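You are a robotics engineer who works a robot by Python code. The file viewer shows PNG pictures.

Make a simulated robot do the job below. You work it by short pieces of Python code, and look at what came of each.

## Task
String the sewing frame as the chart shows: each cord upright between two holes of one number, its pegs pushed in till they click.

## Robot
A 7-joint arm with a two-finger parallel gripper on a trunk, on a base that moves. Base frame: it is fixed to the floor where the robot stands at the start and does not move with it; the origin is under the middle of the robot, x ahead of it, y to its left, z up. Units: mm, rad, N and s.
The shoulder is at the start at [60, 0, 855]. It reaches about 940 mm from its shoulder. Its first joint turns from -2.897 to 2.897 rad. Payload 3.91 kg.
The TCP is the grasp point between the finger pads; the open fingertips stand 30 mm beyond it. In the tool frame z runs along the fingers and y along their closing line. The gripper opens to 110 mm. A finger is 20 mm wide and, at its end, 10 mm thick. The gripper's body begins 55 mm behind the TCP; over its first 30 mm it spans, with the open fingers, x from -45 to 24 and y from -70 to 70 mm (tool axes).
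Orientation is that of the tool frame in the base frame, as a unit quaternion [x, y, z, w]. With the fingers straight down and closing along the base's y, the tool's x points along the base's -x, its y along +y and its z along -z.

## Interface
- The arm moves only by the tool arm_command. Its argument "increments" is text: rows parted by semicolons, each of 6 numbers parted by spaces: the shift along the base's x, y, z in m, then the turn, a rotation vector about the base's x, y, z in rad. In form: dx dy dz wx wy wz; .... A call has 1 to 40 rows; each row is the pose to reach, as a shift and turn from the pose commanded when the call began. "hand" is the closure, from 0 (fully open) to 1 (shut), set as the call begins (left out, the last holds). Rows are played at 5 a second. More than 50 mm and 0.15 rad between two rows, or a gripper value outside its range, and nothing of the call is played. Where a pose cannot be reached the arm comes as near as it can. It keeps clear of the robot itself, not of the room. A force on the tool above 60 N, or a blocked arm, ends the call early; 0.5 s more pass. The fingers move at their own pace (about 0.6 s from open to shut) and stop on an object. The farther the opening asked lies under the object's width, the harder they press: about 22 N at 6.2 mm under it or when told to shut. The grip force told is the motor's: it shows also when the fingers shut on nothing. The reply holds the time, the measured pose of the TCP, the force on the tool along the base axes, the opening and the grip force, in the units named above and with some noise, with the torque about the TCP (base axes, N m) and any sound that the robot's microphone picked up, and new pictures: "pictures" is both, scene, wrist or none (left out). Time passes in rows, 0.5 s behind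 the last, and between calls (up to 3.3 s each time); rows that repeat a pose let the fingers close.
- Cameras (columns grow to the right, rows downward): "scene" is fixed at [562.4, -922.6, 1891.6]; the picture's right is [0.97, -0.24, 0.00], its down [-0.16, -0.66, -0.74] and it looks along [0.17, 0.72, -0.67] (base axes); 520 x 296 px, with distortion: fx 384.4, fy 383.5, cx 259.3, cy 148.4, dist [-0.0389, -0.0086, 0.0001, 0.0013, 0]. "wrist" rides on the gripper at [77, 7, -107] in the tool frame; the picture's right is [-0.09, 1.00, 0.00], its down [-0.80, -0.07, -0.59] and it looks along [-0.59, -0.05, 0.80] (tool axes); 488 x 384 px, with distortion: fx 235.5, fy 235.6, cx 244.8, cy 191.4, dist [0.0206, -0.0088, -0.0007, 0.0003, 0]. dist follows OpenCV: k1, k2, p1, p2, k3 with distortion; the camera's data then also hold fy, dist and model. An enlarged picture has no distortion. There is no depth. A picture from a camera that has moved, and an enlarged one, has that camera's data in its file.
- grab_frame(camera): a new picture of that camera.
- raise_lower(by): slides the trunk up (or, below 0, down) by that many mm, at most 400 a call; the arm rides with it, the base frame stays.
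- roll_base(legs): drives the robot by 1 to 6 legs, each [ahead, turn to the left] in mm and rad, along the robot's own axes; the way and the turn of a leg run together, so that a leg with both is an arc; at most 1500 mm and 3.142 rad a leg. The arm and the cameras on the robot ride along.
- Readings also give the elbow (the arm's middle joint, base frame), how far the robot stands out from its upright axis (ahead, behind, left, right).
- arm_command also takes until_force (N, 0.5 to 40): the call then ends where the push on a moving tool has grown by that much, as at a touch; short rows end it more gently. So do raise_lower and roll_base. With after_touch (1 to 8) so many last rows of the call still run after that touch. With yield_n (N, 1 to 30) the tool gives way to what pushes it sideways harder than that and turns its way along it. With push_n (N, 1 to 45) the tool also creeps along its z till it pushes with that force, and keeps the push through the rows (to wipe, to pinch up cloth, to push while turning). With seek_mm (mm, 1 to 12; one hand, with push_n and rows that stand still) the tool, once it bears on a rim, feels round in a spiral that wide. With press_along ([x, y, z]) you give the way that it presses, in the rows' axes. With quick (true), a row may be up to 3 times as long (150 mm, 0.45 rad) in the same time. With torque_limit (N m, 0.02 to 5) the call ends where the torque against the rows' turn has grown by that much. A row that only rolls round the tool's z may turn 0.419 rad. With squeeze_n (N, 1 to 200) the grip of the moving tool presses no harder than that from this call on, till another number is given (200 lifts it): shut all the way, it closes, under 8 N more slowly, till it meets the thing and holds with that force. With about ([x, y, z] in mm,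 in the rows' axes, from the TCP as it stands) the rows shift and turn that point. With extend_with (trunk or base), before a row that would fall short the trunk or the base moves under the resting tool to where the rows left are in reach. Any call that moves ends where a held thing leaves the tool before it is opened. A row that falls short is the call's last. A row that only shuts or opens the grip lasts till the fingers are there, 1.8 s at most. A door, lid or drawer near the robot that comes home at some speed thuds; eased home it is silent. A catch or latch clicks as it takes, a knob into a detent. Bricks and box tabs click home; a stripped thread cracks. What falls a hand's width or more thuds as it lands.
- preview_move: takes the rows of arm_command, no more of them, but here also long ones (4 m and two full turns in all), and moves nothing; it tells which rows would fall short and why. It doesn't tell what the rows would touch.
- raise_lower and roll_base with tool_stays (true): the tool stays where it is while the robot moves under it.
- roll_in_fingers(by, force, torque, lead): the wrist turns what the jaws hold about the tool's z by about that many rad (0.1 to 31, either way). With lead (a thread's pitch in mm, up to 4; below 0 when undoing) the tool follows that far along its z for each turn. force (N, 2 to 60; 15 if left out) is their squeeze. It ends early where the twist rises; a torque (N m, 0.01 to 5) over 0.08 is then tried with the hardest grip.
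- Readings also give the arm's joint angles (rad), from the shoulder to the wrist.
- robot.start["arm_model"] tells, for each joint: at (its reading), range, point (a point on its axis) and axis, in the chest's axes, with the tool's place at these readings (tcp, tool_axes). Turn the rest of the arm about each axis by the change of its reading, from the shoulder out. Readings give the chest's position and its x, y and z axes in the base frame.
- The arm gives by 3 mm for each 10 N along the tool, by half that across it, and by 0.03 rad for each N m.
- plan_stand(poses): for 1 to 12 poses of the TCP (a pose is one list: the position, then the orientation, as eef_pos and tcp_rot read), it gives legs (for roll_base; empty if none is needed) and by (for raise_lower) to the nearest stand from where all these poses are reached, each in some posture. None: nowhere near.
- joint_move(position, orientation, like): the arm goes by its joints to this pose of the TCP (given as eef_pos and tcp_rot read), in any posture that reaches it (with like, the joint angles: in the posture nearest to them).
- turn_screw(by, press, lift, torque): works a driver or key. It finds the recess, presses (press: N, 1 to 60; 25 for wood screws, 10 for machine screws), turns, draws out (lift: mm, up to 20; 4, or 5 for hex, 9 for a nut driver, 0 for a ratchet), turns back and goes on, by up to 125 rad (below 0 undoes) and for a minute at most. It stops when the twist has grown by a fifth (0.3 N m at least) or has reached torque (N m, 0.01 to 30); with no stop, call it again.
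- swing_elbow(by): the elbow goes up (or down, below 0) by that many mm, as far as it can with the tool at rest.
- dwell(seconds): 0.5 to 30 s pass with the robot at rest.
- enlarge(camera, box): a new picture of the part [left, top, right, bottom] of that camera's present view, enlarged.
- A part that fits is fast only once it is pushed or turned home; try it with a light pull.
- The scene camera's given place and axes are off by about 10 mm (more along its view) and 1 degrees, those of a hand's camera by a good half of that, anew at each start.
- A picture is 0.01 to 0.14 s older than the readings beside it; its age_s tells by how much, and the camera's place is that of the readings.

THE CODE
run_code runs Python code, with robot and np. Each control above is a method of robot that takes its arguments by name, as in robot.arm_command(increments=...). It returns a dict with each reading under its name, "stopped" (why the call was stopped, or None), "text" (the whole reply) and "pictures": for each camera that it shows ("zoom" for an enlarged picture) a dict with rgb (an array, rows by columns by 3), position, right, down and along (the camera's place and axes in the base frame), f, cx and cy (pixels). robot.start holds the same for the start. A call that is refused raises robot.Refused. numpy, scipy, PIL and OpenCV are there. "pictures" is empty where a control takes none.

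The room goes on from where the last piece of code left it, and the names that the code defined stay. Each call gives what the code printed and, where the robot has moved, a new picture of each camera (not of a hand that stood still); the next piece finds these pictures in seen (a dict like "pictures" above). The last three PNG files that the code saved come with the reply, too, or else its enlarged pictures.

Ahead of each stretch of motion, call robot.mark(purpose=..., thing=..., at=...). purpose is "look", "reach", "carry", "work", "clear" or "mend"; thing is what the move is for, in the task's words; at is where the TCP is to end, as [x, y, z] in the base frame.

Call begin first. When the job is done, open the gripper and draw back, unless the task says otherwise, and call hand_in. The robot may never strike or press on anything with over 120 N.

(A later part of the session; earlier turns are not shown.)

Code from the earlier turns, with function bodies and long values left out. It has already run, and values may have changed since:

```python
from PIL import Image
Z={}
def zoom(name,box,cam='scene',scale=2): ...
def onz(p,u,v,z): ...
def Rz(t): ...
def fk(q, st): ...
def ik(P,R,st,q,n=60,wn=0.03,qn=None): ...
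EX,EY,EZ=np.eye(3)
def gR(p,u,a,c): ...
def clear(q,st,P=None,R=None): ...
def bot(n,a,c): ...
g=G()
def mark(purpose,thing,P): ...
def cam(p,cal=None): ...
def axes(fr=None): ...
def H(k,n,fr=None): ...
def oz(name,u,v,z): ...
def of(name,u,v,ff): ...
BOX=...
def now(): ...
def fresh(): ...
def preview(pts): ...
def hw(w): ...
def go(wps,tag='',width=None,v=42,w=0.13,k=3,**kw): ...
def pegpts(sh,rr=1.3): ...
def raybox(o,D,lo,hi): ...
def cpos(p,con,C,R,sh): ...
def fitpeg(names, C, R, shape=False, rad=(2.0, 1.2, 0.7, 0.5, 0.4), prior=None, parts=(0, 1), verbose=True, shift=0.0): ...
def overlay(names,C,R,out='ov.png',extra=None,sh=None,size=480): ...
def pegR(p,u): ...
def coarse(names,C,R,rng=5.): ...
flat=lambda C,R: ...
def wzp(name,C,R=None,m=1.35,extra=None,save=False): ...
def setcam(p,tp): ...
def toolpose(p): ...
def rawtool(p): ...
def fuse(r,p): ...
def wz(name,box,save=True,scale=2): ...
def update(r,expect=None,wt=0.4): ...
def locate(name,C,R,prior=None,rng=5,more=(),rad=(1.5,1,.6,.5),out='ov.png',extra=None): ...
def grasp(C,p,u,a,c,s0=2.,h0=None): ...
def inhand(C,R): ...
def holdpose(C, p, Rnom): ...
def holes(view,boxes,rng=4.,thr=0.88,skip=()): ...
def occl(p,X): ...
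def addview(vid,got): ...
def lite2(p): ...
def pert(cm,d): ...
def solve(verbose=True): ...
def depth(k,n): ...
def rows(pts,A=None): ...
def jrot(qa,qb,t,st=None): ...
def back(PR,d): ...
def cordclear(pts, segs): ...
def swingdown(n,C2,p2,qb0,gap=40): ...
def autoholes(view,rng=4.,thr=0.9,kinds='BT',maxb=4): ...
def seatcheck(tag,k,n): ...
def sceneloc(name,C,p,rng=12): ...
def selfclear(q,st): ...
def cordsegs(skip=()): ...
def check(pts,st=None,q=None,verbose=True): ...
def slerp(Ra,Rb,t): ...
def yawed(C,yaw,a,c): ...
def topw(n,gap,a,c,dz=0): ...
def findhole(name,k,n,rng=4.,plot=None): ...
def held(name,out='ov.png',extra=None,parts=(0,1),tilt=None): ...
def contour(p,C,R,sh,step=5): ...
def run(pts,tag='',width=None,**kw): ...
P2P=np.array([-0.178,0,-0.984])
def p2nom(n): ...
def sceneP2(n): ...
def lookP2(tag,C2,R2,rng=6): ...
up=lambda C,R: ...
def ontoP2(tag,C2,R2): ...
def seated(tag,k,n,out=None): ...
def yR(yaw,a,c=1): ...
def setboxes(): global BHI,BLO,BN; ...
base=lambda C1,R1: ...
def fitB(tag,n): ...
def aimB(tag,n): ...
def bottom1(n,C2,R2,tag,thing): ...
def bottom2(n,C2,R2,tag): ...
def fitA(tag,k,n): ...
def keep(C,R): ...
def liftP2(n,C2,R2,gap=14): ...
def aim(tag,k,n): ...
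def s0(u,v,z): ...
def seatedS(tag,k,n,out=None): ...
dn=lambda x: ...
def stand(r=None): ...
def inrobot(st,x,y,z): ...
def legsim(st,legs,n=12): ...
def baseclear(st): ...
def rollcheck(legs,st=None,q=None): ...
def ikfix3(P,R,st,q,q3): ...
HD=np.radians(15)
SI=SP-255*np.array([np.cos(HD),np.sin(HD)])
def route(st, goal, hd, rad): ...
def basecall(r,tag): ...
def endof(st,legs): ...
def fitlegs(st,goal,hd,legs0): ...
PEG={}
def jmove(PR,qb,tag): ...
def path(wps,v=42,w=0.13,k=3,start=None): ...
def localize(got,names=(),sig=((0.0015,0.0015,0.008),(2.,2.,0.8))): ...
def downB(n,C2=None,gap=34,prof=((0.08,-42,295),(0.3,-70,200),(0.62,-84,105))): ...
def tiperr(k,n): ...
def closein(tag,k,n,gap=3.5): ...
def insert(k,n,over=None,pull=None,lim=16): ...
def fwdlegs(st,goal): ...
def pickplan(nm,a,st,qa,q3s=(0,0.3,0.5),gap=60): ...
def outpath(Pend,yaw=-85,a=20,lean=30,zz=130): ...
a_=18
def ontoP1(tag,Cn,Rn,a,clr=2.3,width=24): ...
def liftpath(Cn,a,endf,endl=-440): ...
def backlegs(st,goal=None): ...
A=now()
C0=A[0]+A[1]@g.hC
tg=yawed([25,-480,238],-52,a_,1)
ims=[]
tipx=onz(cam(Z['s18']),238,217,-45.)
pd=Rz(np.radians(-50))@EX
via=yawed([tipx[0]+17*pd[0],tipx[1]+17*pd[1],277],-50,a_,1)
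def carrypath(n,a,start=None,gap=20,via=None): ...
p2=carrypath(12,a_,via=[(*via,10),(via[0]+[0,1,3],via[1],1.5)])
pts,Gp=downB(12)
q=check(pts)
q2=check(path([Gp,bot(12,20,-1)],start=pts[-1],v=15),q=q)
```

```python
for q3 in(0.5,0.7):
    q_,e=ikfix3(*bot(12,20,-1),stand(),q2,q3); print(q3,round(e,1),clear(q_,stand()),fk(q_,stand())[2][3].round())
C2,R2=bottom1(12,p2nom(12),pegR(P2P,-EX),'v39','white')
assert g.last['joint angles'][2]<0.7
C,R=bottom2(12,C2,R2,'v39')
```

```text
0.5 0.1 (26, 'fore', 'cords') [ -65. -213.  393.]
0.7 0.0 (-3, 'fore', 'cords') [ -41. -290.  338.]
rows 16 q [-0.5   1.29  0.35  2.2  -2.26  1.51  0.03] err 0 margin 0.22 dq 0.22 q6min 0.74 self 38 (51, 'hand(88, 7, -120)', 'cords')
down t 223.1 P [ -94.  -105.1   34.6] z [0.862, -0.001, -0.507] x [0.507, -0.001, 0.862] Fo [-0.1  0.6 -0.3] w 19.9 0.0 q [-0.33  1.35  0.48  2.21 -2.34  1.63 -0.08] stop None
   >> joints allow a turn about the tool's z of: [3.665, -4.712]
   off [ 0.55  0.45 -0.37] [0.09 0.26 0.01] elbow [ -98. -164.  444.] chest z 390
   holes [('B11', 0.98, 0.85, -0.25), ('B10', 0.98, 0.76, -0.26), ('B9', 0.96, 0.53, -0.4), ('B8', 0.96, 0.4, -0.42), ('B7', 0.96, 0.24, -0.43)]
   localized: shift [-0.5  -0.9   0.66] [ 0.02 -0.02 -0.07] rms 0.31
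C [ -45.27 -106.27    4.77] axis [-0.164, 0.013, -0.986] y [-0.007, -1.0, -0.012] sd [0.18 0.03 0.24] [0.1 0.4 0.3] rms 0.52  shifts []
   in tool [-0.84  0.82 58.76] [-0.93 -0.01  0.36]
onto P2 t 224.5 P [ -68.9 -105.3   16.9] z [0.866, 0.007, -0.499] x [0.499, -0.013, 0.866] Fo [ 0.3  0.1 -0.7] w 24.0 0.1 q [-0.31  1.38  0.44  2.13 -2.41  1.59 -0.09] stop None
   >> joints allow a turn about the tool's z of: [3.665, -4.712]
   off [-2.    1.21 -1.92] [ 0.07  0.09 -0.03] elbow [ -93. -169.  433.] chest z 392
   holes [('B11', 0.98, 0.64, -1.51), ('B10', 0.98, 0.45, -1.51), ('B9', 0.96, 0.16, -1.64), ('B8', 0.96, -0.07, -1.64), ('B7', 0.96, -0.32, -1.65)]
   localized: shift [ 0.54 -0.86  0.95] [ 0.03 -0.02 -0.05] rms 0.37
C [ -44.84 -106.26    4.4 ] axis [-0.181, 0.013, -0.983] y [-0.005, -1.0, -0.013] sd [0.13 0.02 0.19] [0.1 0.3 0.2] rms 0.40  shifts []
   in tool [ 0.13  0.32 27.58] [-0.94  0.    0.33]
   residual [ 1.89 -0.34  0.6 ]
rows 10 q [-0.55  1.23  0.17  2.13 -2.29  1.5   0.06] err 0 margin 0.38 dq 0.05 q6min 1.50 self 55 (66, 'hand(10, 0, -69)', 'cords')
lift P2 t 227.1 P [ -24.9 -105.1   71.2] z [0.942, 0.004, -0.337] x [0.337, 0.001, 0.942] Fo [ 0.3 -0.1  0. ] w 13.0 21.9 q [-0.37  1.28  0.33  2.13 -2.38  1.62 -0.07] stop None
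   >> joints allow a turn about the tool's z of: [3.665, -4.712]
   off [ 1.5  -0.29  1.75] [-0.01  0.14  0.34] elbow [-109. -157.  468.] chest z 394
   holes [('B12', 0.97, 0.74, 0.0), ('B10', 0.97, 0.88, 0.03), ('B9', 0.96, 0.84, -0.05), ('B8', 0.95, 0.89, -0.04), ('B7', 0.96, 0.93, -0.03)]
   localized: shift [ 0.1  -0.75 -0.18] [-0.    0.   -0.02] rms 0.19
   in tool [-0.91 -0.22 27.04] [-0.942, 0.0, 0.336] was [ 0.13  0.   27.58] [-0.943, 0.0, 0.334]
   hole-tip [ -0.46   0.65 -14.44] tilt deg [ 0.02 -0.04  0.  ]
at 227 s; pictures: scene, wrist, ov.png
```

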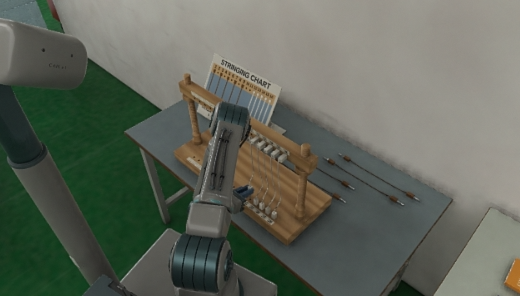

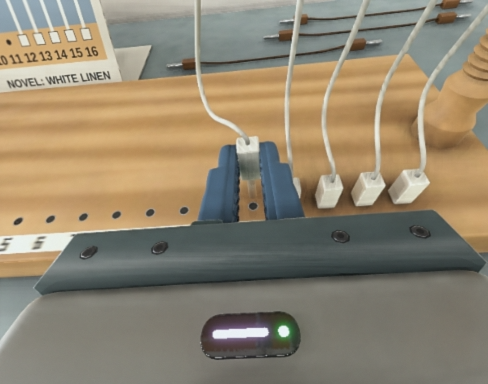

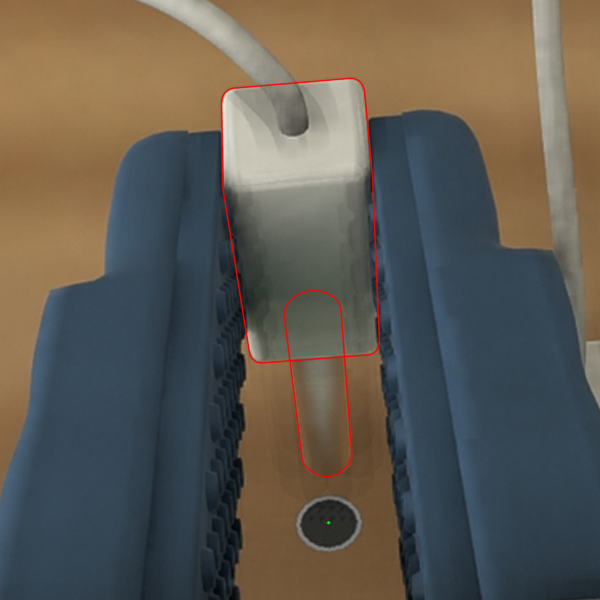

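```python
r=insert('B',12); assert g.snap
got=autoholes('v40h',maxb=2); localize(got); d_=[seated('x','B',n) for n in(14,13,12)]
STRUNG=[16,15,14,13,12]; setboxes()
# can the nearest brown cords be reached from here, or with how little driving?
st=stand()
for nm in('Bd','Bc','Bb','Ba'):
    for d in(0,60,110,160,210,250):
        st_=tuple(endof(st,[[d,0]])); Cn,Rn=PEG[nm]; Gn=grasp(Cn,Rn[:,0],EZ,20,1); o=[]
        for q3 in(0.1,0.4):
            q_,e=ikfix3(*Gn,st_,[0.3,1,0,1.3,-0.3,0.8,-1.4],q3); o.append((clear(q_,st_)[:2],round(q_[3],2)) if e<2 else None)
        print(nm,d,o)
```

```text
insert B12 t 230.7 P [ -26.9 -103.9   26.3] z [0.946, -0.009, -0.324] x [0.324, -0.0, 0.946] Fo [-1.4 -2.1  7.5] w 13.0 21.7 q [-0.4   1.39  0.31  2.04 -2.39  1.64 -0.05] stop None
   >> joints allow a turn about the tool's z of: [3.491, -4.538] | heard: snap
   off [-1.59  0.84  1.41] [-0.17 -0.7  -0.46] elbow [-112. -148.  423.] chest z 389
   depth 28.6 lateral [-0.93  0.46  0.  ]
   holes [('B10', 0.97, 0.59, -0.13)]
   localized: shift [ 0.1  -0.55 -0.02] [-0.    0.   -0.05] rms 0.09
   B14 depth 30.21 [-0.22 -0.29 13.79]
   B13 depth 30.41 [-0.05 -0.09 13.59]
   B12 depth 29.90 [-0.09  0.03 14.1 ]
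Bd 0 [((-58, 'fore'), np.float64(0.63)), ((-54, 'fore'), np.float64(0.63))]
Bd 60 [((-22, 'fore'), np.float64(1.11)), ((-20, 'fore'), np.float64(1.11))]
Bd 110 [((18, 'fore'), np.float64(1.37)), ((18, 'fore'), np.float64(1.37))]
Bd 160 [((24, 'hand(-31, 58, -69)'), np.float64(1.59)), ((24, 'hand(-31, 58, -69)'), np.float64(1.59))]
Bd 210 [((24, 'hand(-31, 58, -69)'), np.float64(1.77)), ((24, 'hand(-31, 58, -69)'), np.float64(1.77))]
Bd 250 [((24, 'hand(-31, 58, -69)'), np.float64(1.91)), ((24, 'hand(-31, 58, -69)'), np.float64(1.91))]
Bc 0 [None, None]
Bc 60 [((-58, 'fore'), np.float64(0.27)), ((-58, 'fore'), np.float64(0.28))]
Bc 110 [((-12, 'fore'), np.float64(0.93)), ((-13, 'fore'), np.float64(0.94))]
Bc 160 [((32, 'upper'), np.float64(1.24)), ((29, 'upper'), np.float64(1.24))]
Bc 210 [((43, 'upper'), np.float64(1.47)), ((39, 'upper'), np.float64(1.47))]
Bc 250 [((44, 'upper'), np.float64(1.64)), ((39, 'upper'), np.float64(1.64))]
Bb 0 [None, None]
Bb 60 [None, None]
Bb 110 [None, None]
Bb 160 [((33, 'upper'), np.float64(0.9)), ((57, 'upper'), np.float64(0.9))]
Bb 210 [((45, 'upper'), np.float64(1.19)), ((65, 'upper'), np.float64(1.2))]
Bb 250 [((45, 'upper'), np.float64(1.38)), ((60, 'upper'), np.float64(1.38))]
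Ba 0 [None, None]
Ba 60 [None, None]
Ba 110 [None, None]
Ba 160 [None, None]
Ba 210 [((20, 'upper'), np.float64(0.72)), ((37, 'upper'), np.float64(0.72))]
Ba 250 [((29, 'upper'), np.float64(1.02)), ((42, 'hand(-31, -58, -95)'), np.float64(1.02))]
at 231 s; pictures: scene, wrist, 387_zoom.png, 388_zoom.png, 389_zoom.png
```

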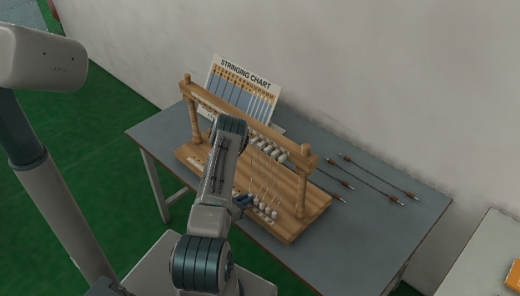

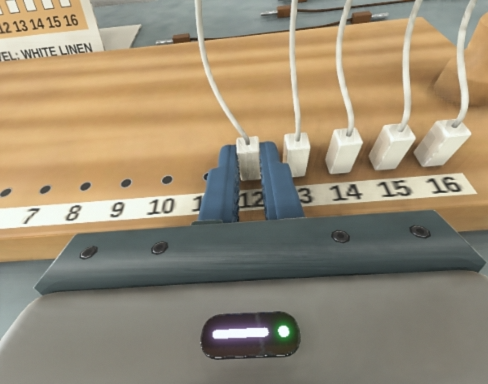

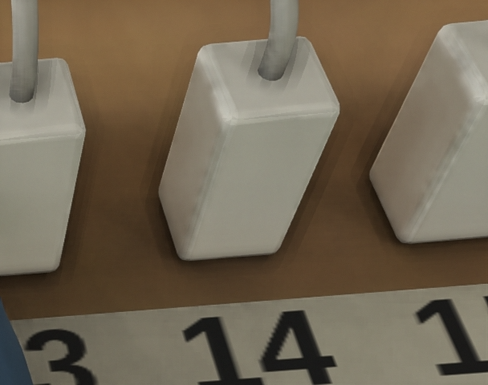

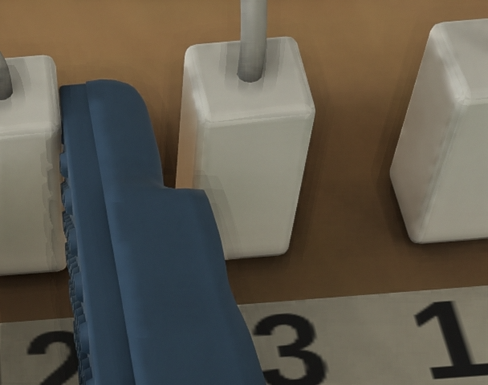

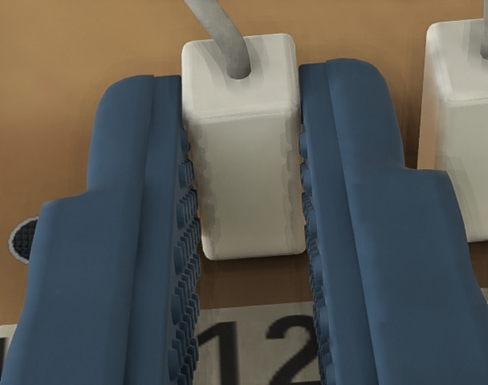

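```python
UH=np.array([np.cos(HD),np.sin(HD)])
def goout(nm,d,Pend,thing,a=20):
    Cn,Rn=PEG[nm]; Gn=grasp(Cn,Rn[:,0],EZ,a,1,s0=0.8,h0=-4.7+10*np.sin(np.radians(a)))
    pts=outpath(Pend,lean=28,zz=125); q=check(pts); pv=robot.preview_move(increments=rows(pts,g.cmd or now()))['text']; assert 'every row is in reach' in pv,pv
    print(cordclear(pts[4:],cordsegs()))
    mark('reach',thing,Gn[0]); r=run(pts,'out',width=19.5); assert not r['stopped']
    lg=fwdlegs(stand(),SI+d*UH); e_=rollcheck(lg); S=legsim(stand(),lg); q=np.array(r['joint angles'])
    assert min(clear(q,s_)[0] for s_ in S)>25 and min(min(baseclear(s_)) for s_ in S)>15
    basecall(robot.roll_base(legs=lg),'forward'); return Gn
def goover(nm,Gn,q3,tag,gap=58):
    st=stand(); qa=np.array(g.last['joint angles']); pre=back(Gn,gap); qb,e=ikfix3(*pre,st,[0.3,1,0,1.3,-0.5,0.8,-1.2],q3); assert e<1
    way=min(clear(qa*(1-t)+qb*t,st) for t in np.linspace(0,1,15)); print(qb.round(2),way,min(fk(qa*(1-t)+qb*t,st)[0][2] for t in np.linspace(0,1,15))); check(path([Gn],v=20,start=pre),q=qb); assert way[0]>20
    jmove(pre,qb,'over '+nm); return locate(tag,*PEG[nm],flat,rng=8)
Gn=goout('Bd',170,[70,-500,115],'peg of the first brown cord')
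Cn,Rn=goover('Bd',Gn,0.15,'v41')
```

```text
rows 23 q [ 0.57  0.86  0.28  1.92 -1.12  0.62 -0.79] err 0 margin 0.12 dq 0.21 q6min 0.56 self 51 (35, 'hand(10, -58, -69)', 'cords')
(30, 0, (5, -19, 25))
out t 235.7 P [  69.  -499.9  115.2] z [0.021, -0.347, -0.938] x [0.083, -0.934, 0.348] Fo [-0.1 -0.4  0. ] w 19.0 0.0 q [ 0.84  0.98  0.65  1.91 -1.39  0.88 -0.66] stop None
   >> joints allow a turn about the tool's z of: [5.585, -2.269]
   off [-0.9   0.74 -0.08] [-0.37  0.47 -0.08] elbow [-120. -549.  580.] chest z 391
end [-304.14 -352.01    0.29  391.32] legs/chest clear [ 26 119] arm (37, 'fore', 'bar') tcp [ 237. -425.  114.]
forward t 237.4 P [ 235.8 -424.3  113.5] z [0.046, -0.346, -0.937] x [0.139, -0.927, 0.349] Fo [-0.9 -0.1 -0.1] w 19.0 0.1 q [ 0.84  0.98  0.64  1.92 -1.39  0.88 -0.66] stop None
   stand [-306.37 -352.5     0.3   391.92]
[ 0.17  1.08  0.15  1.66 -0.85  0.66 -0.64] (71, 'fore', 'postR') 40.38977845808289
rows 6 q [ 0.17  1.2   0.1   1.6  -0.88  0.58 -0.62] err 0 margin 0.86 dq 0.03 q6min 0.58 self 264 (24, 'hand(-31, 58, -69)', 'board')
over Bd t 239.3 P [ 261.7 -285.2   38.2] z [0.004, -0.343, -0.939] x [0.004, -0.939, 0.343] Fo [-0.7 -1.2 -1.1] w 19.0 0.0 q [ 0.16  1.08  0.13  1.66 -0.83  0.65 -0.65] stop None
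   off [-0.25 -1.2  -1.52] elbow [ 102. -284.  536.] chest z 392
C [ 262.12 -312.17  -41.51] axis [0.029, -1.0, 0.0] y [1.0, 0.029, 0.0] sd [0.02 0.04 0.36] [0.2 0.2 0.1] rms 0.27  shifts []
   in tool [-2.01 -0.33 84.84] [ 0.94 -0.02  0.34]
at 239 s; pictures: scene, wrist, ov.png
```

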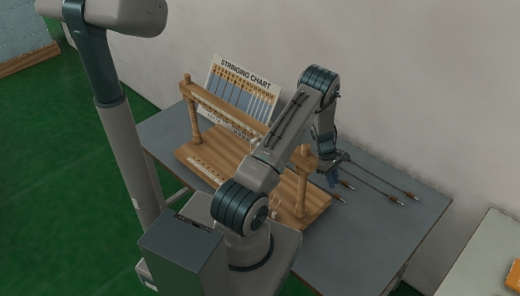

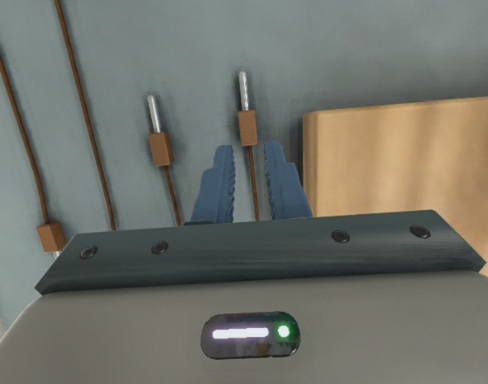

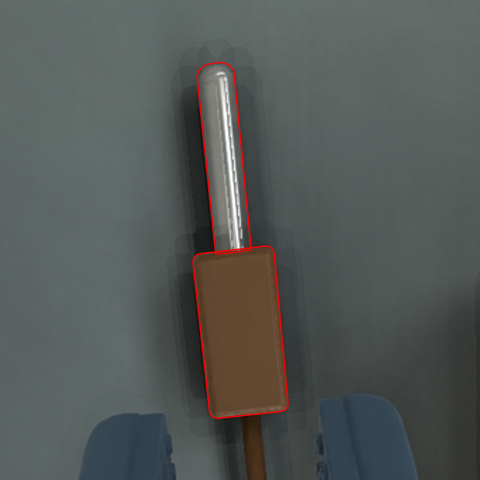

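```python
Cn,Rn=ontoP1('v42',Cn,Rn,20)
def liftpath(Cn,a,end):
    A=now(); f0,l0=Cn[:2]; pd=A[1]@g.hR[:,0]; yaw=np.degrees(np.arctan2(pd[1],pd[0]))
    l1=l0+50 if l0<-400 else min(l0,-345); over=f0>300
    w=[(A[0]+[0,0,30],A[1]),yawed([f0,(l0+l1)/2,150],yaw,a,1),(*yawed([f0,l1,250],yaw+4,a,1),24),(*yawed([f0-2,l1-2,305 if over else 284],yaw+8,a,1),13)]
    if over: w.append((*yawed([end[0]+25,end[1]+8,303],-68,a,1),32))
    w+=[(*yawed(end,-65,a,1),20)]
    return [A,A]+path(w,v=40,w=0.13,k=5.4)
pts=liftpath(Cn,20,[205,-420,283]); q=check(pts); preview(pts)
lg=backlegs(stand()); print(lg); S=legsim(stand(),lg); print(S[-1],min(baseclear(s_)[0] for s_ in S))
for s_ in S: q,e=ik(*pts[-1],s_,q,n=10,wn=0.01)
print(q.round(2),e,clear(q,S[-1]))
```

```text
onto peg t 240.8 P [ 261.7 -301.3  -13.9] z [0.008, -0.343, -0.939] x [0.031, -0.939, 0.343] Fo [0.7 0.4 0.1] w 24.1 0.2 q [ 0.16  1.2   0.09  1.6  -0.87  0.57 -0.64] stop None
   >> joints allow a turn about the tool's z of: [5.061, -2.618]
   off [-0.42  1.12  0.4 ] [-0.07  0.18  0.2 ] elbow [ 113. -285.  496.] chest z 392
C [ 261.59 -312.57  -41.62] axis [0.029, -1.0, -0.001] y [1.0, 0.029, 0.0] sd [0.02 0.05 0.27] [0.2 0.2 0.1] rms 0.32  shifts []
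   in tool [ 0.7   0.16 29.59] [0.94 0.   0.34]
   residual [-0.17 -1.37 -0.64]
rows 24 q [ 0.56  0.34  0.28  2.08 -0.68  0.69 -1.49] err 0 margin 0.48 dq 0.08 q6min 0.57 self 202 (24, 'hand(-31, 58, -69)', 'board')
preview: every row is in reach
[[-167.2, -0.05]]
(np.float64(-467.9832384334044), np.float64(-397.14022692855156), np.float64(0.2459011680905658), np.float64(392.1180918271375)) 28
[ 0.37  0.7   0.29  1.47 -0.64  0.97 -1.55] 3.3473338573819765e-13 (80, 'hand(-31, 58, -69)', 'bar')
at 241 s; pictures: scene, wrist, ov.png
```

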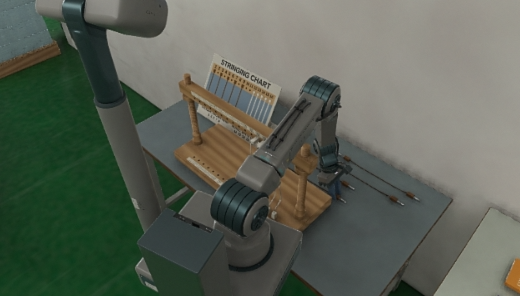

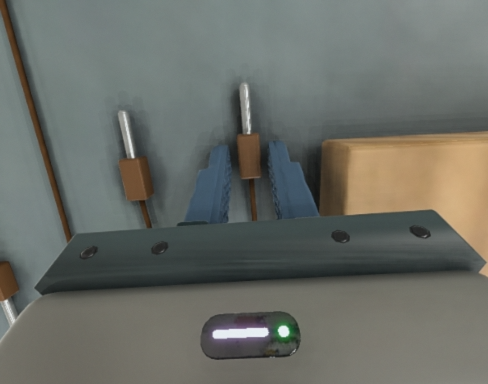

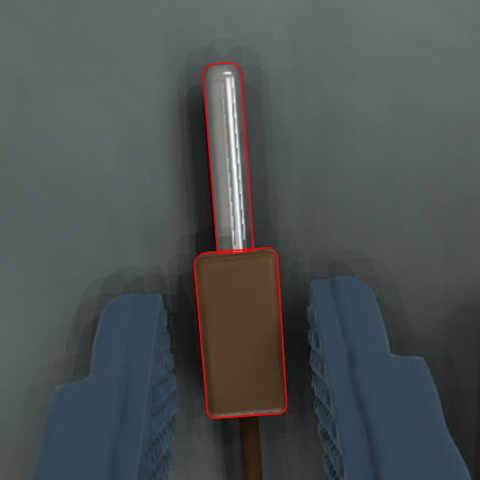

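```python
def swinglook(n=3):
    ims=[]
    for i in range(n): ims.append(np.asarray(robot.grab_frame(camera='wrist')['pictures']['wrist']['rgb']).astype(np.uint8)[40:240,130:370])
    Image.fromarray(np.hstack(ims)).resize((480*n,400),Image.BICUBIC).save('a.png')
mark('carry','first brown cord to top hole 9',topw(9,18,20,1)[0]); r=run(pts,'lift',width=0); assert 12<r['gripper_width']<14.5
lg=backlegs(stand()); basecall(robot.roll_base(legs=lg,tool_stays=True),'reverse')
swinglook()
```

```text
lift t 246.1 P [ 201.6 -411.4  310.8] z [0.145, -0.313, -0.939] x [0.395, -0.851, 0.345] Fo [-0.4 -0.3  0.3] w 13.2 21.5 q [ 0.62  0.35  0.35  2.08 -0.71  0.7  -1.47] stop None
   >> joints allow a turn about the tool's z of: [6.109, -1.745]
   off [ 1.05 -0.77  0.4 ] [-0.11  0.01 -0.04] elbow [ -91. -373.  735.] chest z 392
reverse t 250.9 P [ 199.6 -410.8  311.7] z [0.146, -0.307, -0.94] x [0.4, -0.851, 0.34] Fo [ 0.1  0.6 -0.4] w 13.2 22.1 q [ 0.42  0.71  0.37  1.47 -0.69  0.99 -1.53] stop None
   stand [-470.92 -398.6     0.25  391.72]
at 253 s; pictures: scene, wrist, a.png
```

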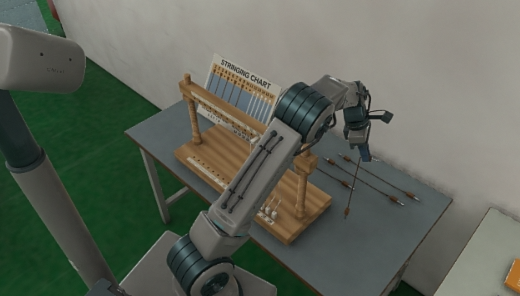

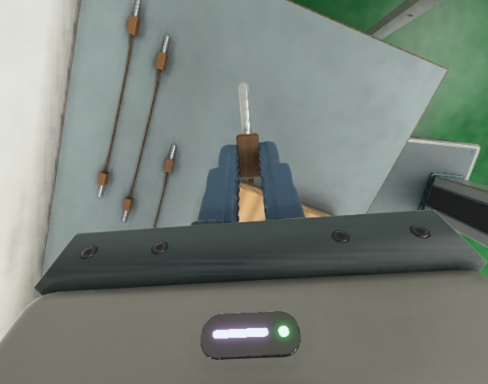

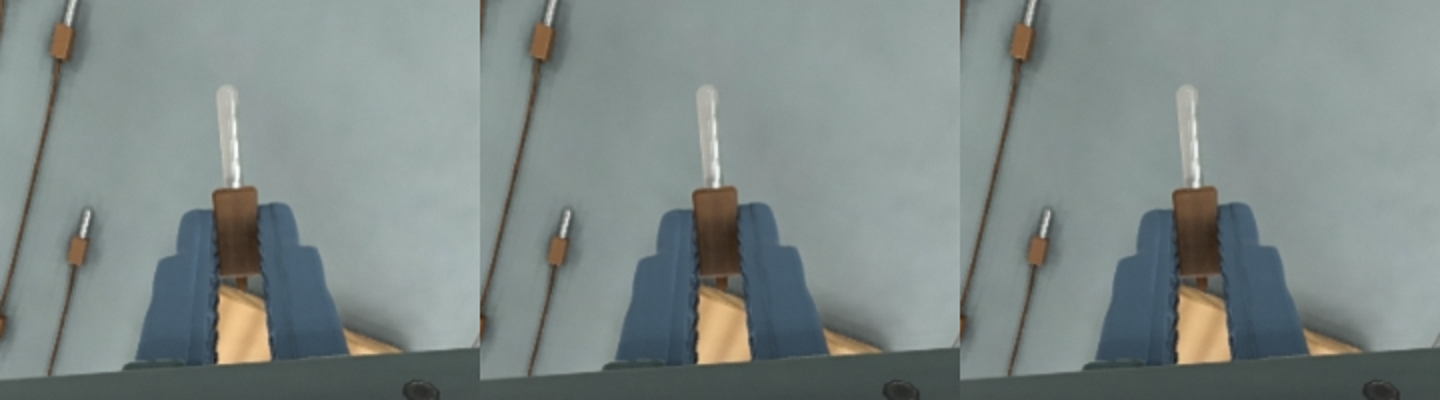

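```python
def topw(n,gap,a,c,dz=0): return holdpose(H('T',n)-axes()[:,0]*(44+gap)+EZ*(dz+0.5),axes()[:,0],axes()@gR(EX,EZ,a,c))
def carrypath(n,a,start=None,gap=18):
    l=H('T',n)[1]; A=start or now()
    w=[yawed([-20,-425,282],-48,a,1),yawed([-60,-385,282],-40,a,1),yawed([-60,-300,282],-28,a,1),yawed([-54,l-40,281],-4,a,1),(*topw(n,52,a,1,1),22),(*topw(n,34,a,1),12),(*topw(n,gap,a,1),12)]
    return path(w,v=38,w=0.13,k=5.4,start=A)
def docarry(n,tag,a=20):
    p2=carrypath(n,a); check(p2); pv=robot.preview_move(increments=rows(p2))['text']; assert 'every row is in reach' in pv,pv
    X=np.array([P+R@(g.hC-17*g.hR[:,0]) for P,R in p2]); print('P2 to board corner',np.linalg.norm(X[:,:2]-[-37,-319],axis=1).min().round())
    r=run(p2,'carry'); assert not r['stopped']; return aimB(tag,n)
C,R=docarry(9,'v43')
```

```text
rows 27 q [-0.15  0.55  0.6   1.86 -0.87  0.78 -1.62] err 0 margin 0.13 dq 0.14 q6min 0.50 self 138 (25, 'hand(-31, -58, -69)', 'postR')
P2 to board corner 33.0
carry t 258.7 P [-26.3 -13.1 304.2] z [0.343, 0.001, -0.939] x [0.939, -0.006, 0.343] Fo [0.1 0.1 0.2] w 13.2 22.5 q [-0.07  0.58  0.72  1.86 -0.95  0.83 -1.56] stop None
   >> joints allow a turn about the tool's z of: [6.109, -1.571]
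   off [-1.03  1.8   0.25] [ 0.14  0.07 -0.23] elbow [-196. -287.  690.] chest z 391
   holes [('T9', 0.87, 0.75, -5.8), ('T10', 0.87, -0.46, -6.05), ('T8', 0.87, 1.93, -5.57), ('T11', 0.86, -1.79, -6.25), ('T7', 0.87, 3.01, -5.37)]
   holes [('B10', 0.99, 1.21, -1.68), ('B8', 0.99, 1.23, -1.63), ('B11', 0.99, 1.17, -1.72), ('B7', 0.98, 1.28, -1.57), ('B6', 0.99, 1.3, -1.54), ('B5', 0.98, 1.33, -1.51), ('B4', 0.98, 1.37, -1.46)]
   localized: shift [ 1.63 -0.71 -0.4 ] [-0.09 -0.    0.08] rms 0.29
   free fit: offset from pick 1.00
   in tool [ 0.62 -0.3  29.56] was [ 0.7   0.   29.59]
   hole-tip [17.37 -1.03 -0.24] tilt deg [-0.   -0.07  0.1 ]
at 259 s; pictures: scene, wrist, ov.png
```

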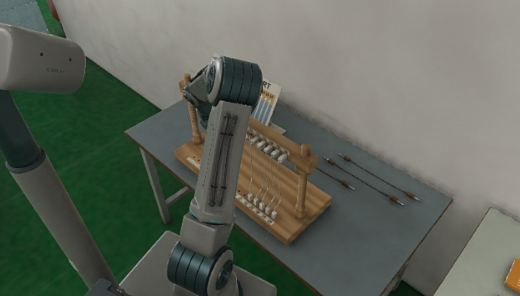

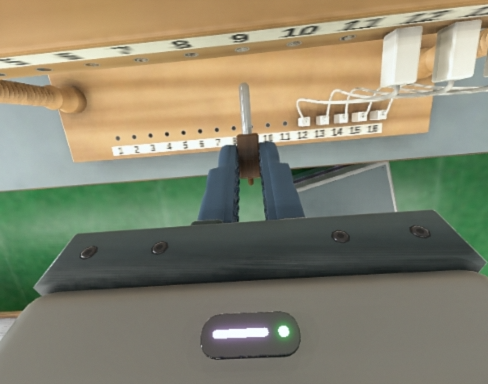

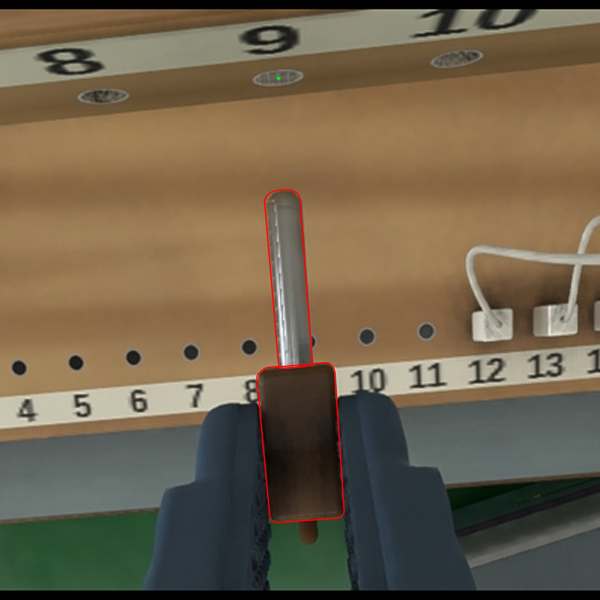

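```python
r=insert('T',9); assert g.snap
C2,R2=bottom1(9,p2nom(9),pegR(P2P,-EX),'v44','brown')
```

```text
insert T9 t 262.9 P [ 22.6 -15.7 303.7] z [0.349, 0.003, -0.937] x [0.937, 0.004, 0.349] Fo [0.5 1.2 2.6] w 13.2 22.1 q [-0.04  0.65  0.7   1.75 -0.95  0.85 -1.67] stop None
   >> joints allow a turn about the tool's z of: [6.109, -1.396] | heard: snap
   off [-0.33  0.08  0.86] [ 0.12 -0.31  0.34] elbow [-178. -290.  676.] chest z 391
   depth 30.1 lateral [0.   0.46 1.16]
rows 15 q [-0.83  1.22  0.14  1.96 -2.01  1.18 -0.02] err 0 margin 0.47 dq 0.22 q6min 0.68 self 121 (62, 'hand(10, 58, -69)', 'bar')
down t 266.4 P [-96.7 -16.5  34.4] z [0.865, -0.0, -0.502] x [0.502, 0.007, 0.865] Fo [0.1 0.4 0.4] w 19.9 0.0 q [-0.72  1.24  0.25  1.97 -2.06  1.28 -0.07] stop None
   >> joints allow a turn about the tool's z of: [3.84, -3.142]
   off [-1.09 -1.23 -0.76] [-0.32 -0.15  0.14] elbow [-208.  -73.  480.] chest z 392
   holes [('B10', 0.98, 0.58, -0.52), ('B8', 0.97, 0.48, -0.51), ('B11', 0.97, 0.61, -0.51), ('B7', 0.97, 0.39, -0.53), ('B6', 0.96, 0.22, -0.66), ('B5', 0.96, 0.09, -0.66), ('B4', 0.96, -0.05, -0.67)]
   localized: shift [ 0.15 -0.59  0.35] [ 0.06 -0.01  0.02] rms 0.31
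C [-43.58 -13.2    3.59] axis [-0.164, 0.007, -0.986] y [-0.009, -1.0, -0.006] sd [0.41 0.03 0.53] [0.2 0.8 0.3] rms 0.58  shifts []
   in tool [-0.49 -3.38 61.14] [-0.94 -0.01  0.35]
at 266 s; pictures: scene, wrist, ov.png
```

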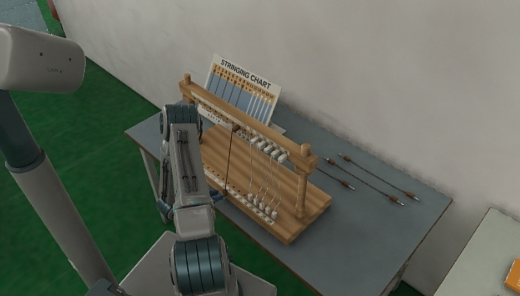

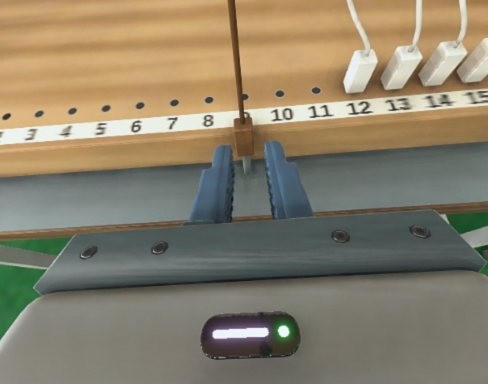

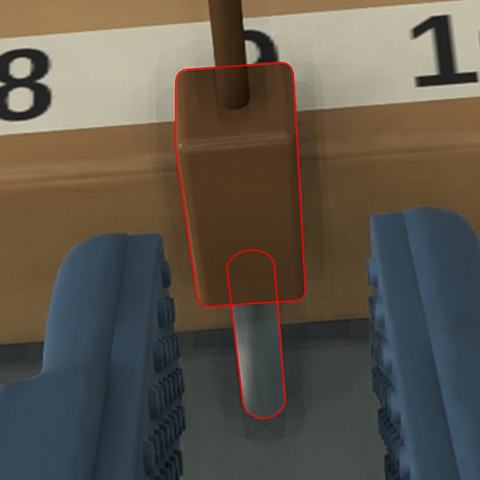

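```python
lean=lambda C,R: np.r_[(C[0]+44.8)/0.06,(R[0,0]+0.165)/0.004]
def lookP2(tag,C2,R2,rng=6):
    got=autoholes(tag+'h',kinds='B',maxb=3); localize(got); return locate(tag,C2,R2,prior=lean,rng=rng)
C2,R2=fitpeg(['v44a'],C2,R2,parts=(0,),prior=lean,rad=(1,.6,.4))
C,R=bottom2(9,C2,R2,'v44')
overlay(['v44b'],g.C2b if hasattr(g,'C2b') else C2,R2,'ov2.png')
```

```text
C [-44.04 -13.23   4.16] axis [-0.162, 0.005, -0.987] y [-0.013, -1.0, -0.003] sd [0.18 0.03 0.24] [0.2 0.3 0.3] rms 1.30  shifts []
onto P2 t 267.7 P [-67.3 -12.1  18.6] z [0.865, 0.004, -0.501] x [0.501, -0.005, 0.865] Fo [ 0.1 -0.6 -0.1] w 24.1 0.0 q [-0.68  1.29  0.23  1.89 -2.11  1.25 -0.09] stop None
   >> joints allow a turn about the tool's z of: [3.84, -4.538]
   off [-1.31  1.01  0.22] [0.09 0.32 0.09] elbow [-194.  -79.  464.] chest z 392
   holes [('B10', 0.97, -0.37, 0.24), ('B8', 0.97, -0.36, 0.29), ('B11', 0.97, -0.39, 0.22), ('B7', 0.97, -0.38, 0.34), ('B6', 0.96, -0.49, 0.23), ('B5', 0.96, -0.51, 0.26), ('B4', 0.96, -0.55, 0.28)]
   localized: shift [-0.29  0.3   0.04] [0.04 0.   0.05] rms 0.26
C [-43.51 -13.37   3.51] axis [-0.16, 0.002, -0.987] y [-0.003, -1.0, -0.001] sd [0.15 0.03 0.24] [0.2 0.3 0.2] rms 2.21  shifts []
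   in tool [-1.13  1.14 28.04] [-0.93  0.01  0.36]
   residual [ 1.61 -1.05 -0.83]
rows 10 q [-0.79  1.21  0.06  1.9  -2.07  1.24 -0.05] err 0 margin 0.62 dq 0.04 q6min 1.23 self 126 (68, 'hand(10, 58, -69)', 'cords')
lift P2 t 270.0 P [-24.9 -14.4  71.2] z [0.937, -0.002, -0.35] x [0.35, -0.001, 0.937] Fo [ 0.1 -0.1  0.2] w 13.1 21.9 q [-0.68  1.22  0.17  1.9  -2.12  1.33 -0.11] stop None
   >> joints allow a turn about the tool's z of: [3.84, -3.142]
   off [1.45 0.65 0.1 ] [ 0.02 -0.41 -0.06] elbow [-196.  -84.  489.] chest z 392
   holes [('B9', 0.96, 0.04, -0.69), ('B11', 0.97, 0.28, -0.73), ('B7', 0.97, -0.11, -0.77), ('B6', 0.96, -0.32, -0.87), ('B5', 0.96, -0.47, -0.88), ('B4', 0.95, -0.65, -0.9)]
   localized: shift [ 0.35 -0.11  0.67] [ 0.04 -0.01 -0.03] rms 0.34
   in tool [-1.43 -0.35 27.88] [-0.943, -0.001, 0.332] was [-1.13  0.   28.04] [-0.934, 0.0, 0.357]
   hole-tip [ -0.56  -0.84 -14.73] tilt deg [-0.1 -1.1  0. ]
at 270 s; pictures: scene, wrist, ov.png, ov2.png
```

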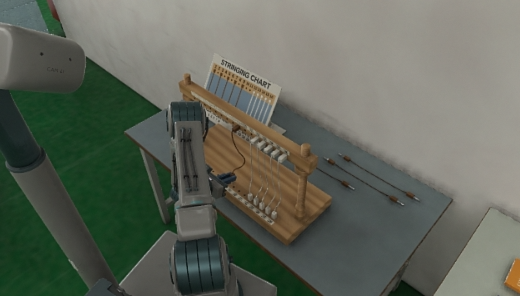

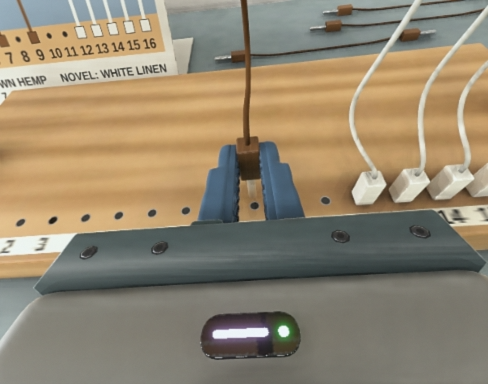

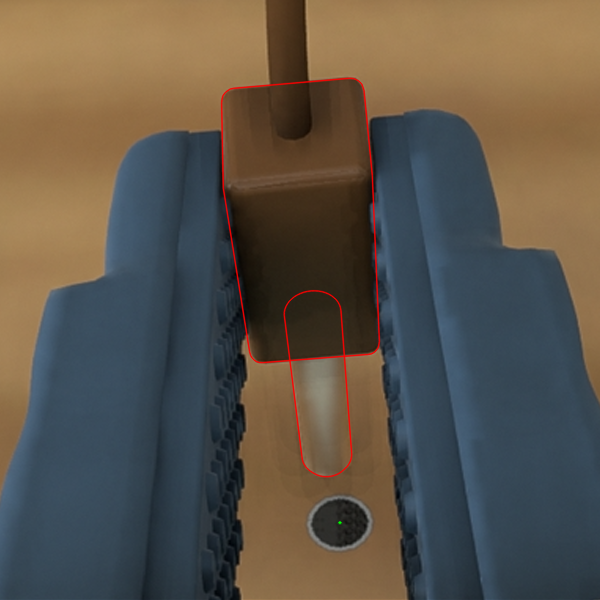

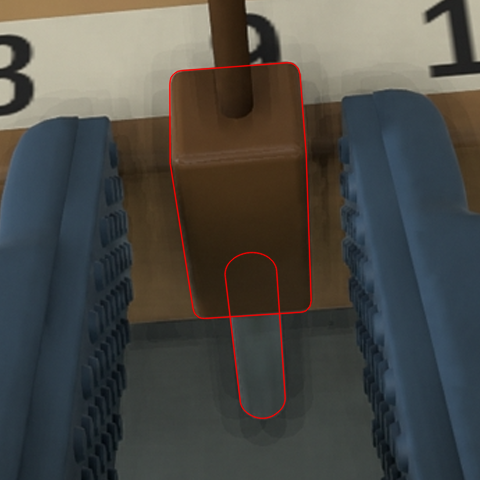

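```python
r=insert('B',9); assert g.snap
got=autoholes('v45h',maxb=2); localize(got); d_=[seated('x','B',n) for n in(12,9)]
STRUNG+= [9]; BOX['cords']=([-8,-235,30],[60,-5,280]); setboxes()
```

```text
insert B9 t 273.4 P [-25.7 -15.4  25.4] z [0.943, -0.0, -0.334] x [0.334, 0.001, 0.943] Fo [ 2.8 -0.6 -0.8] w 13.1 21.3 q [-0.7   1.35  0.14  1.81 -2.13  1.35 -0.08] stop None
   >> joints allow a turn about the tool's z of: [3.665, -3.142] | heard: snap
   off [ 0.11  0.5  -0.9 ] [0.   0.11 0.04] elbow [-196.  -74.  440.] chest z 392
   depth 31.3 lateral [0.   0.52 0.  ]
   holes [('B7', 0.97, 0.3, -0.75), ('B11', 0.96, 0.5, -0.78)]
   localized: shift [ 0.59 -0.41  0.21] [-0.   -0.01  0.01] rms 0.14
   B12 depth 30.57 [ 0.64 -0.11 13.43]
   B9 depth 30.55 [ 0.16  0.05 13.45]
at 273 s; pictures: scene, wrist, 440_zoom.png, 441_zoom.png, 442_zoom.png
```

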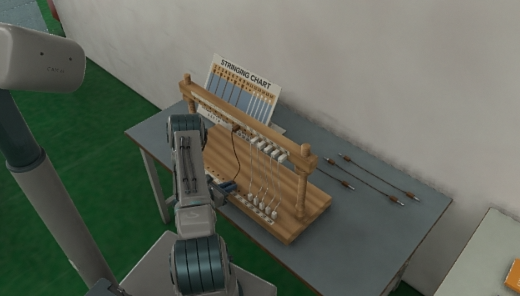

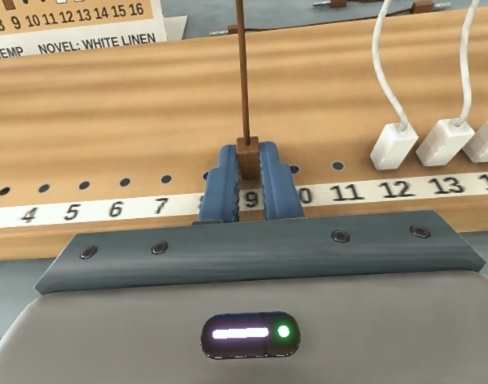

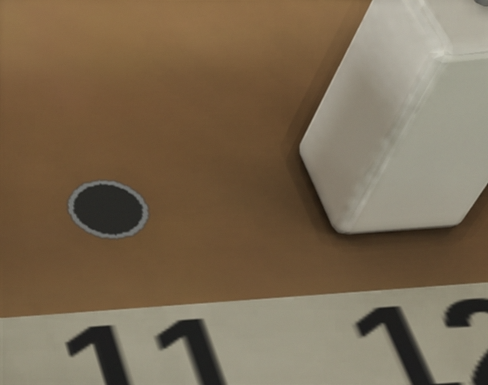

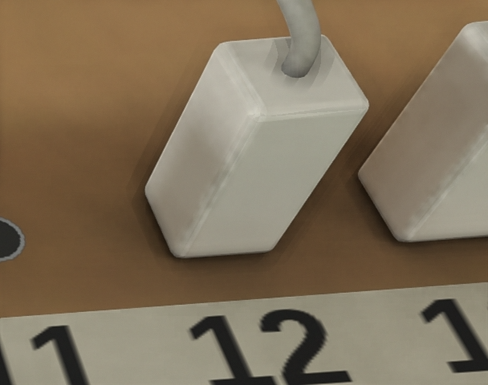

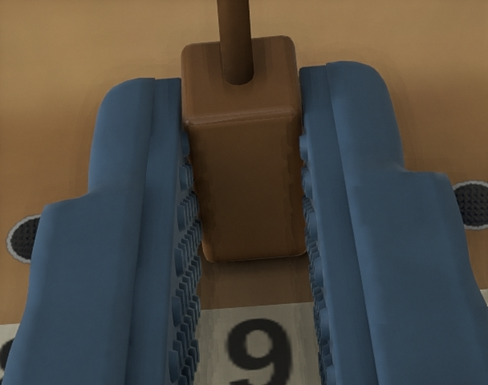

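```python
def fwdlegs(st,goal):
    u=np.array([np.cos(st[2]),np.sin(st[2])]); d=float((np.array(goal)-st[:2])@u)
    for a in(0,0.01,0.02,0.03,0.045,0.06):
        if min(baseclear(s_)[0] for s_ in legsim(st,[[d,a]]))>=19: break
    return [[round(d,1),a]]
def backlegs(st):
    u=np.array([np.cos(st[2]),np.sin(st[2])]); d=float((SI-st[:2])@u); a=float(HD-st[2]) if abs(HD-st[2])>0.02 else 0.
    return [[round(d,1),round(a,3)]]
Gn=goout('Bc',210,[95,-505,115],'peg of the second brown cord')
Cn,Rn=goover('Bc',Gn,0.1,'v46')
Cn,Rn=ontoP1('v47',Cn,Rn,20)
```

```text
rows 23 q [ 0.49  0.89  0.18  1.81 -0.96  0.6  -0.94] err 0 margin 0.14 dq 0.25 q6min 0.44 self 91 (32, 'hand(10, -58, -69)', 'cords')
(29, 0, (5, -19, 25))
out t 278.5 P [  93.6 -506.5  113.4] z [0.024, -0.334, -0.942] x [0.082, -0.939, 0.335] Fo [ 0.2 -0.2  0. ] w 18.9 0.1 q [ 0.59  0.91  0.31  1.81 -1.08  0.67 -0.87] stop None
   >> joints allow a turn about the tool's z of: [5.585, -2.269]
   off [-1.72 -0.48 -1.74] [ 0.41  0.27 -0.15] elbow [-106. -483.  595.] chest z 392
end [-264.43 -345.76    0.26  391.72] legs/chest clear [19 76] arm (61, 'fore', 'bar') tcp [ 301. -448.  113.]
forward t 280.3 P [ 296.8 -447.7  114.2] z [0.031, -0.335, -0.942] x [0.089, -0.937, 0.337] Fo [ 0.1 -0.3  0. ] w 18.9 0.2 q [ 0.59  0.91  0.31  1.81 -1.08  0.67 -0.87] stop None
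   stand [-268.04 -346.88    0.26  392.72]
[ 0.09  1.13  0.1   1.51 -0.71  0.7  -0.79] (74, 'upper', 'postR') 40.41528926190986
rows 6 q [ 0.1   1.25  0.06  1.44 -0.73  0.64 -0.79] err 0 margin 0.81 dq 0.03 q6min 0.64 self 277 (44, 'upper', 'postR')
over Bc t 282.0 P [ 337.9 -271.5   41. ] z [0.006, -0.341, -0.94] x [0.022, -0.94, 0.341] Fo [-1.  -0.2  0.8] w 18.9 0.1 q [ 0.09  1.13  0.09  1.51 -0.7   0.7  -0.81] stop None
   off [-0.63  0.2   0.89] elbow [ 144. -270.  519.] chest z 390
C [ 339.35 -299.44  -40.12] axis [0.026, -1.0, 0.0] y [1.0, 0.026, 0.0] sd [0.03 0.04 0.38] [0.2 0.2 0.1] rms 0.24  shifts []
   in tool [-1.41 -0.52 86.07] [ 0.94 -0.    0.34]
onto peg t 284.1 P [ 339.  -290.   -14.4] z [0.007, -0.339, -0.941] x [0.022, -0.941, 0.339] Fo [ 0.7 -0.7 -0.8] w 24.0 0.1 q [ 0.1   1.24  0.06  1.45 -0.72  0.64 -0.79] stop None
   >> joints allow a turn about the tool's z of: [4.887, -2.443]
   off [-0.76  0.03 -0.72] [ 0.16  0.04 -0.06] elbow [ 156. -271.  476.] chest z 389
C [ 339.34 -299.73  -40.78] axis [0.026, -1.0, -0.001] y [1.0, 0.026, 0.0] sd [0.03 0.06 0.28] [0.2 0.2 0.2] rms 0.32  shifts []
   in tool [ 0.18 -0.66 28.34] [ 0.94 -0.    0.34]
   residual [ 0.64 -0.33  0.32]
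at 284 s; pictures: scene, wrist, ov.png
```

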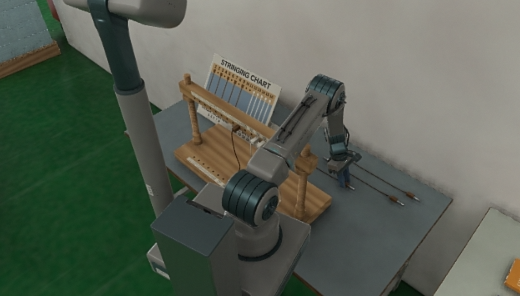

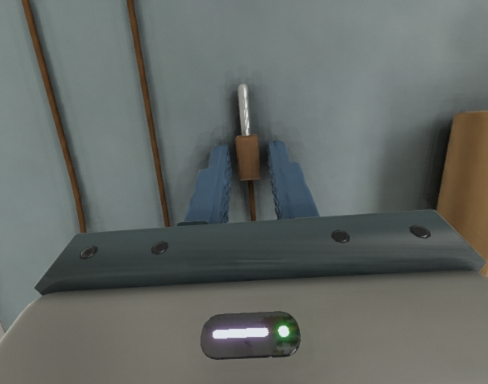

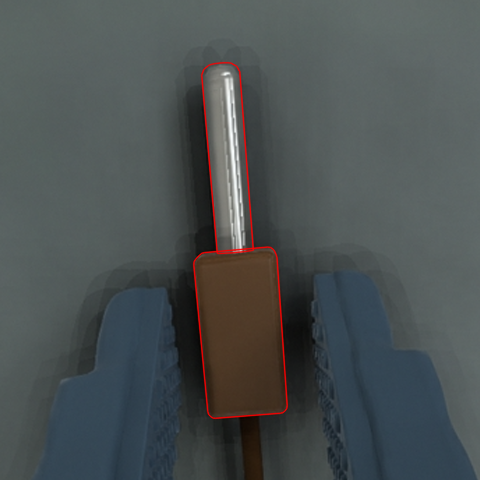

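```python
def liftpath(Cn,a,end,over=False):
    A=now(); f0,l0=Cn[:2]; pd=A[1]@g.hR[:,0]; yaw=np.degrees(np.arctan2(pd[1],pd[0]))
    l1=l0+50 if l0<-400 else min(l0,-345)
    w=[(A[0]+[0,0,30],A[1]),yawed([f0,(l0+l1)/2,150],yaw,a,1),(*yawed([f0,l1,250],yaw+4,a,1),24),(*yawed([f0-2,l1-2,305 if over else 284],yaw+8,a,1),13)]
    if over: w.append((*yawed([end[0]+60,end[1],303],-70,a,1),32))
    w+=[(*yawed(end,-65,a,1),28)]
    return [A,A]+path(w,v=40,w=0.13,k=5.4)
def carrypath(n,a,start=None,gap=18):
    l=H('T',n)[1]; A=start or now()
    w=[yawed([-20,-445,282],-48,a,1),yawed([-62,-400,282],-40,a,1),yawed([-62,-300,282],-28,a,1),yawed([-54,l-40,281],-4,a,1),(*topw(n,52,a,1,1),22),(*topw(n,34,a,1),12),(*topw(n,gap,a,1),12)]
    return path(w,v=38,w=0.13,k=5.4,start=A)
def liftback(Cn,n,thing,a=20,over=False):
    pts=liftpath(Cn,a,[215,-440,283],over); q=check(pts); pv=robot.preview_move(increments=rows(pts))['text']; assert 'every row is in reach' in pv,pv
    mark('carry','%s to top hole %d'%(thing,n),topw(n,18,a,1)[0]); r=run(pts,'lift',width=0); assert 12<r['gripper_width']<14.5 and not r['stopped']
    lg=backlegs(stand()); print(lg,min(baseclear(s_)[0] for s_ in legsim(stand(),lg))); basecall(robot.roll_base(legs=lg,tool_stays=True),'reverse'); swinglook(2)
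liftback(Cn,7,'second brown cord')
```

```text
rows 25 q [ 0.52  0.28  0.19  2.17 -0.64  0.62 -1.58] err 0 margin 0.40 dq 0.09 q6min 0.62 self 176 (44, 'upper', 'postR')
lift t 289.7 P [ 210.  -431.7  309.9] z [0.143, -0.313, -0.939] x [0.398, -0.851, 0.344] Fo [0.3 0.4 0.2] w 12.9 22.0 q [ 0.53  0.28  0.21  2.17 -0.65  0.63 -1.56] stop None
   >> joints allow a turn about the tool's z of: [6.109, -1.571]
   off [-0.52 -0.56  0.4 ] [-0.37  0.07 -0.01] elbow [ -72. -363.  744.] chest z 389
[[-206.3, 0.0]] 20
reverse t 295.1 P [ 211.9 -428.7  307.8] z [0.147, -0.312, -0.939] x [0.398, -0.85, 0.345] Fo [-0.5  0.1  0.2] w 12.9 22.1 q [ 0.4   0.72  0.27  1.42 -0.62  0.97 -1.61] stop None
   stand [-469.37 -398.39    0.26  391.72]
at 295 s; pictures: scene, wrist, a.png
```

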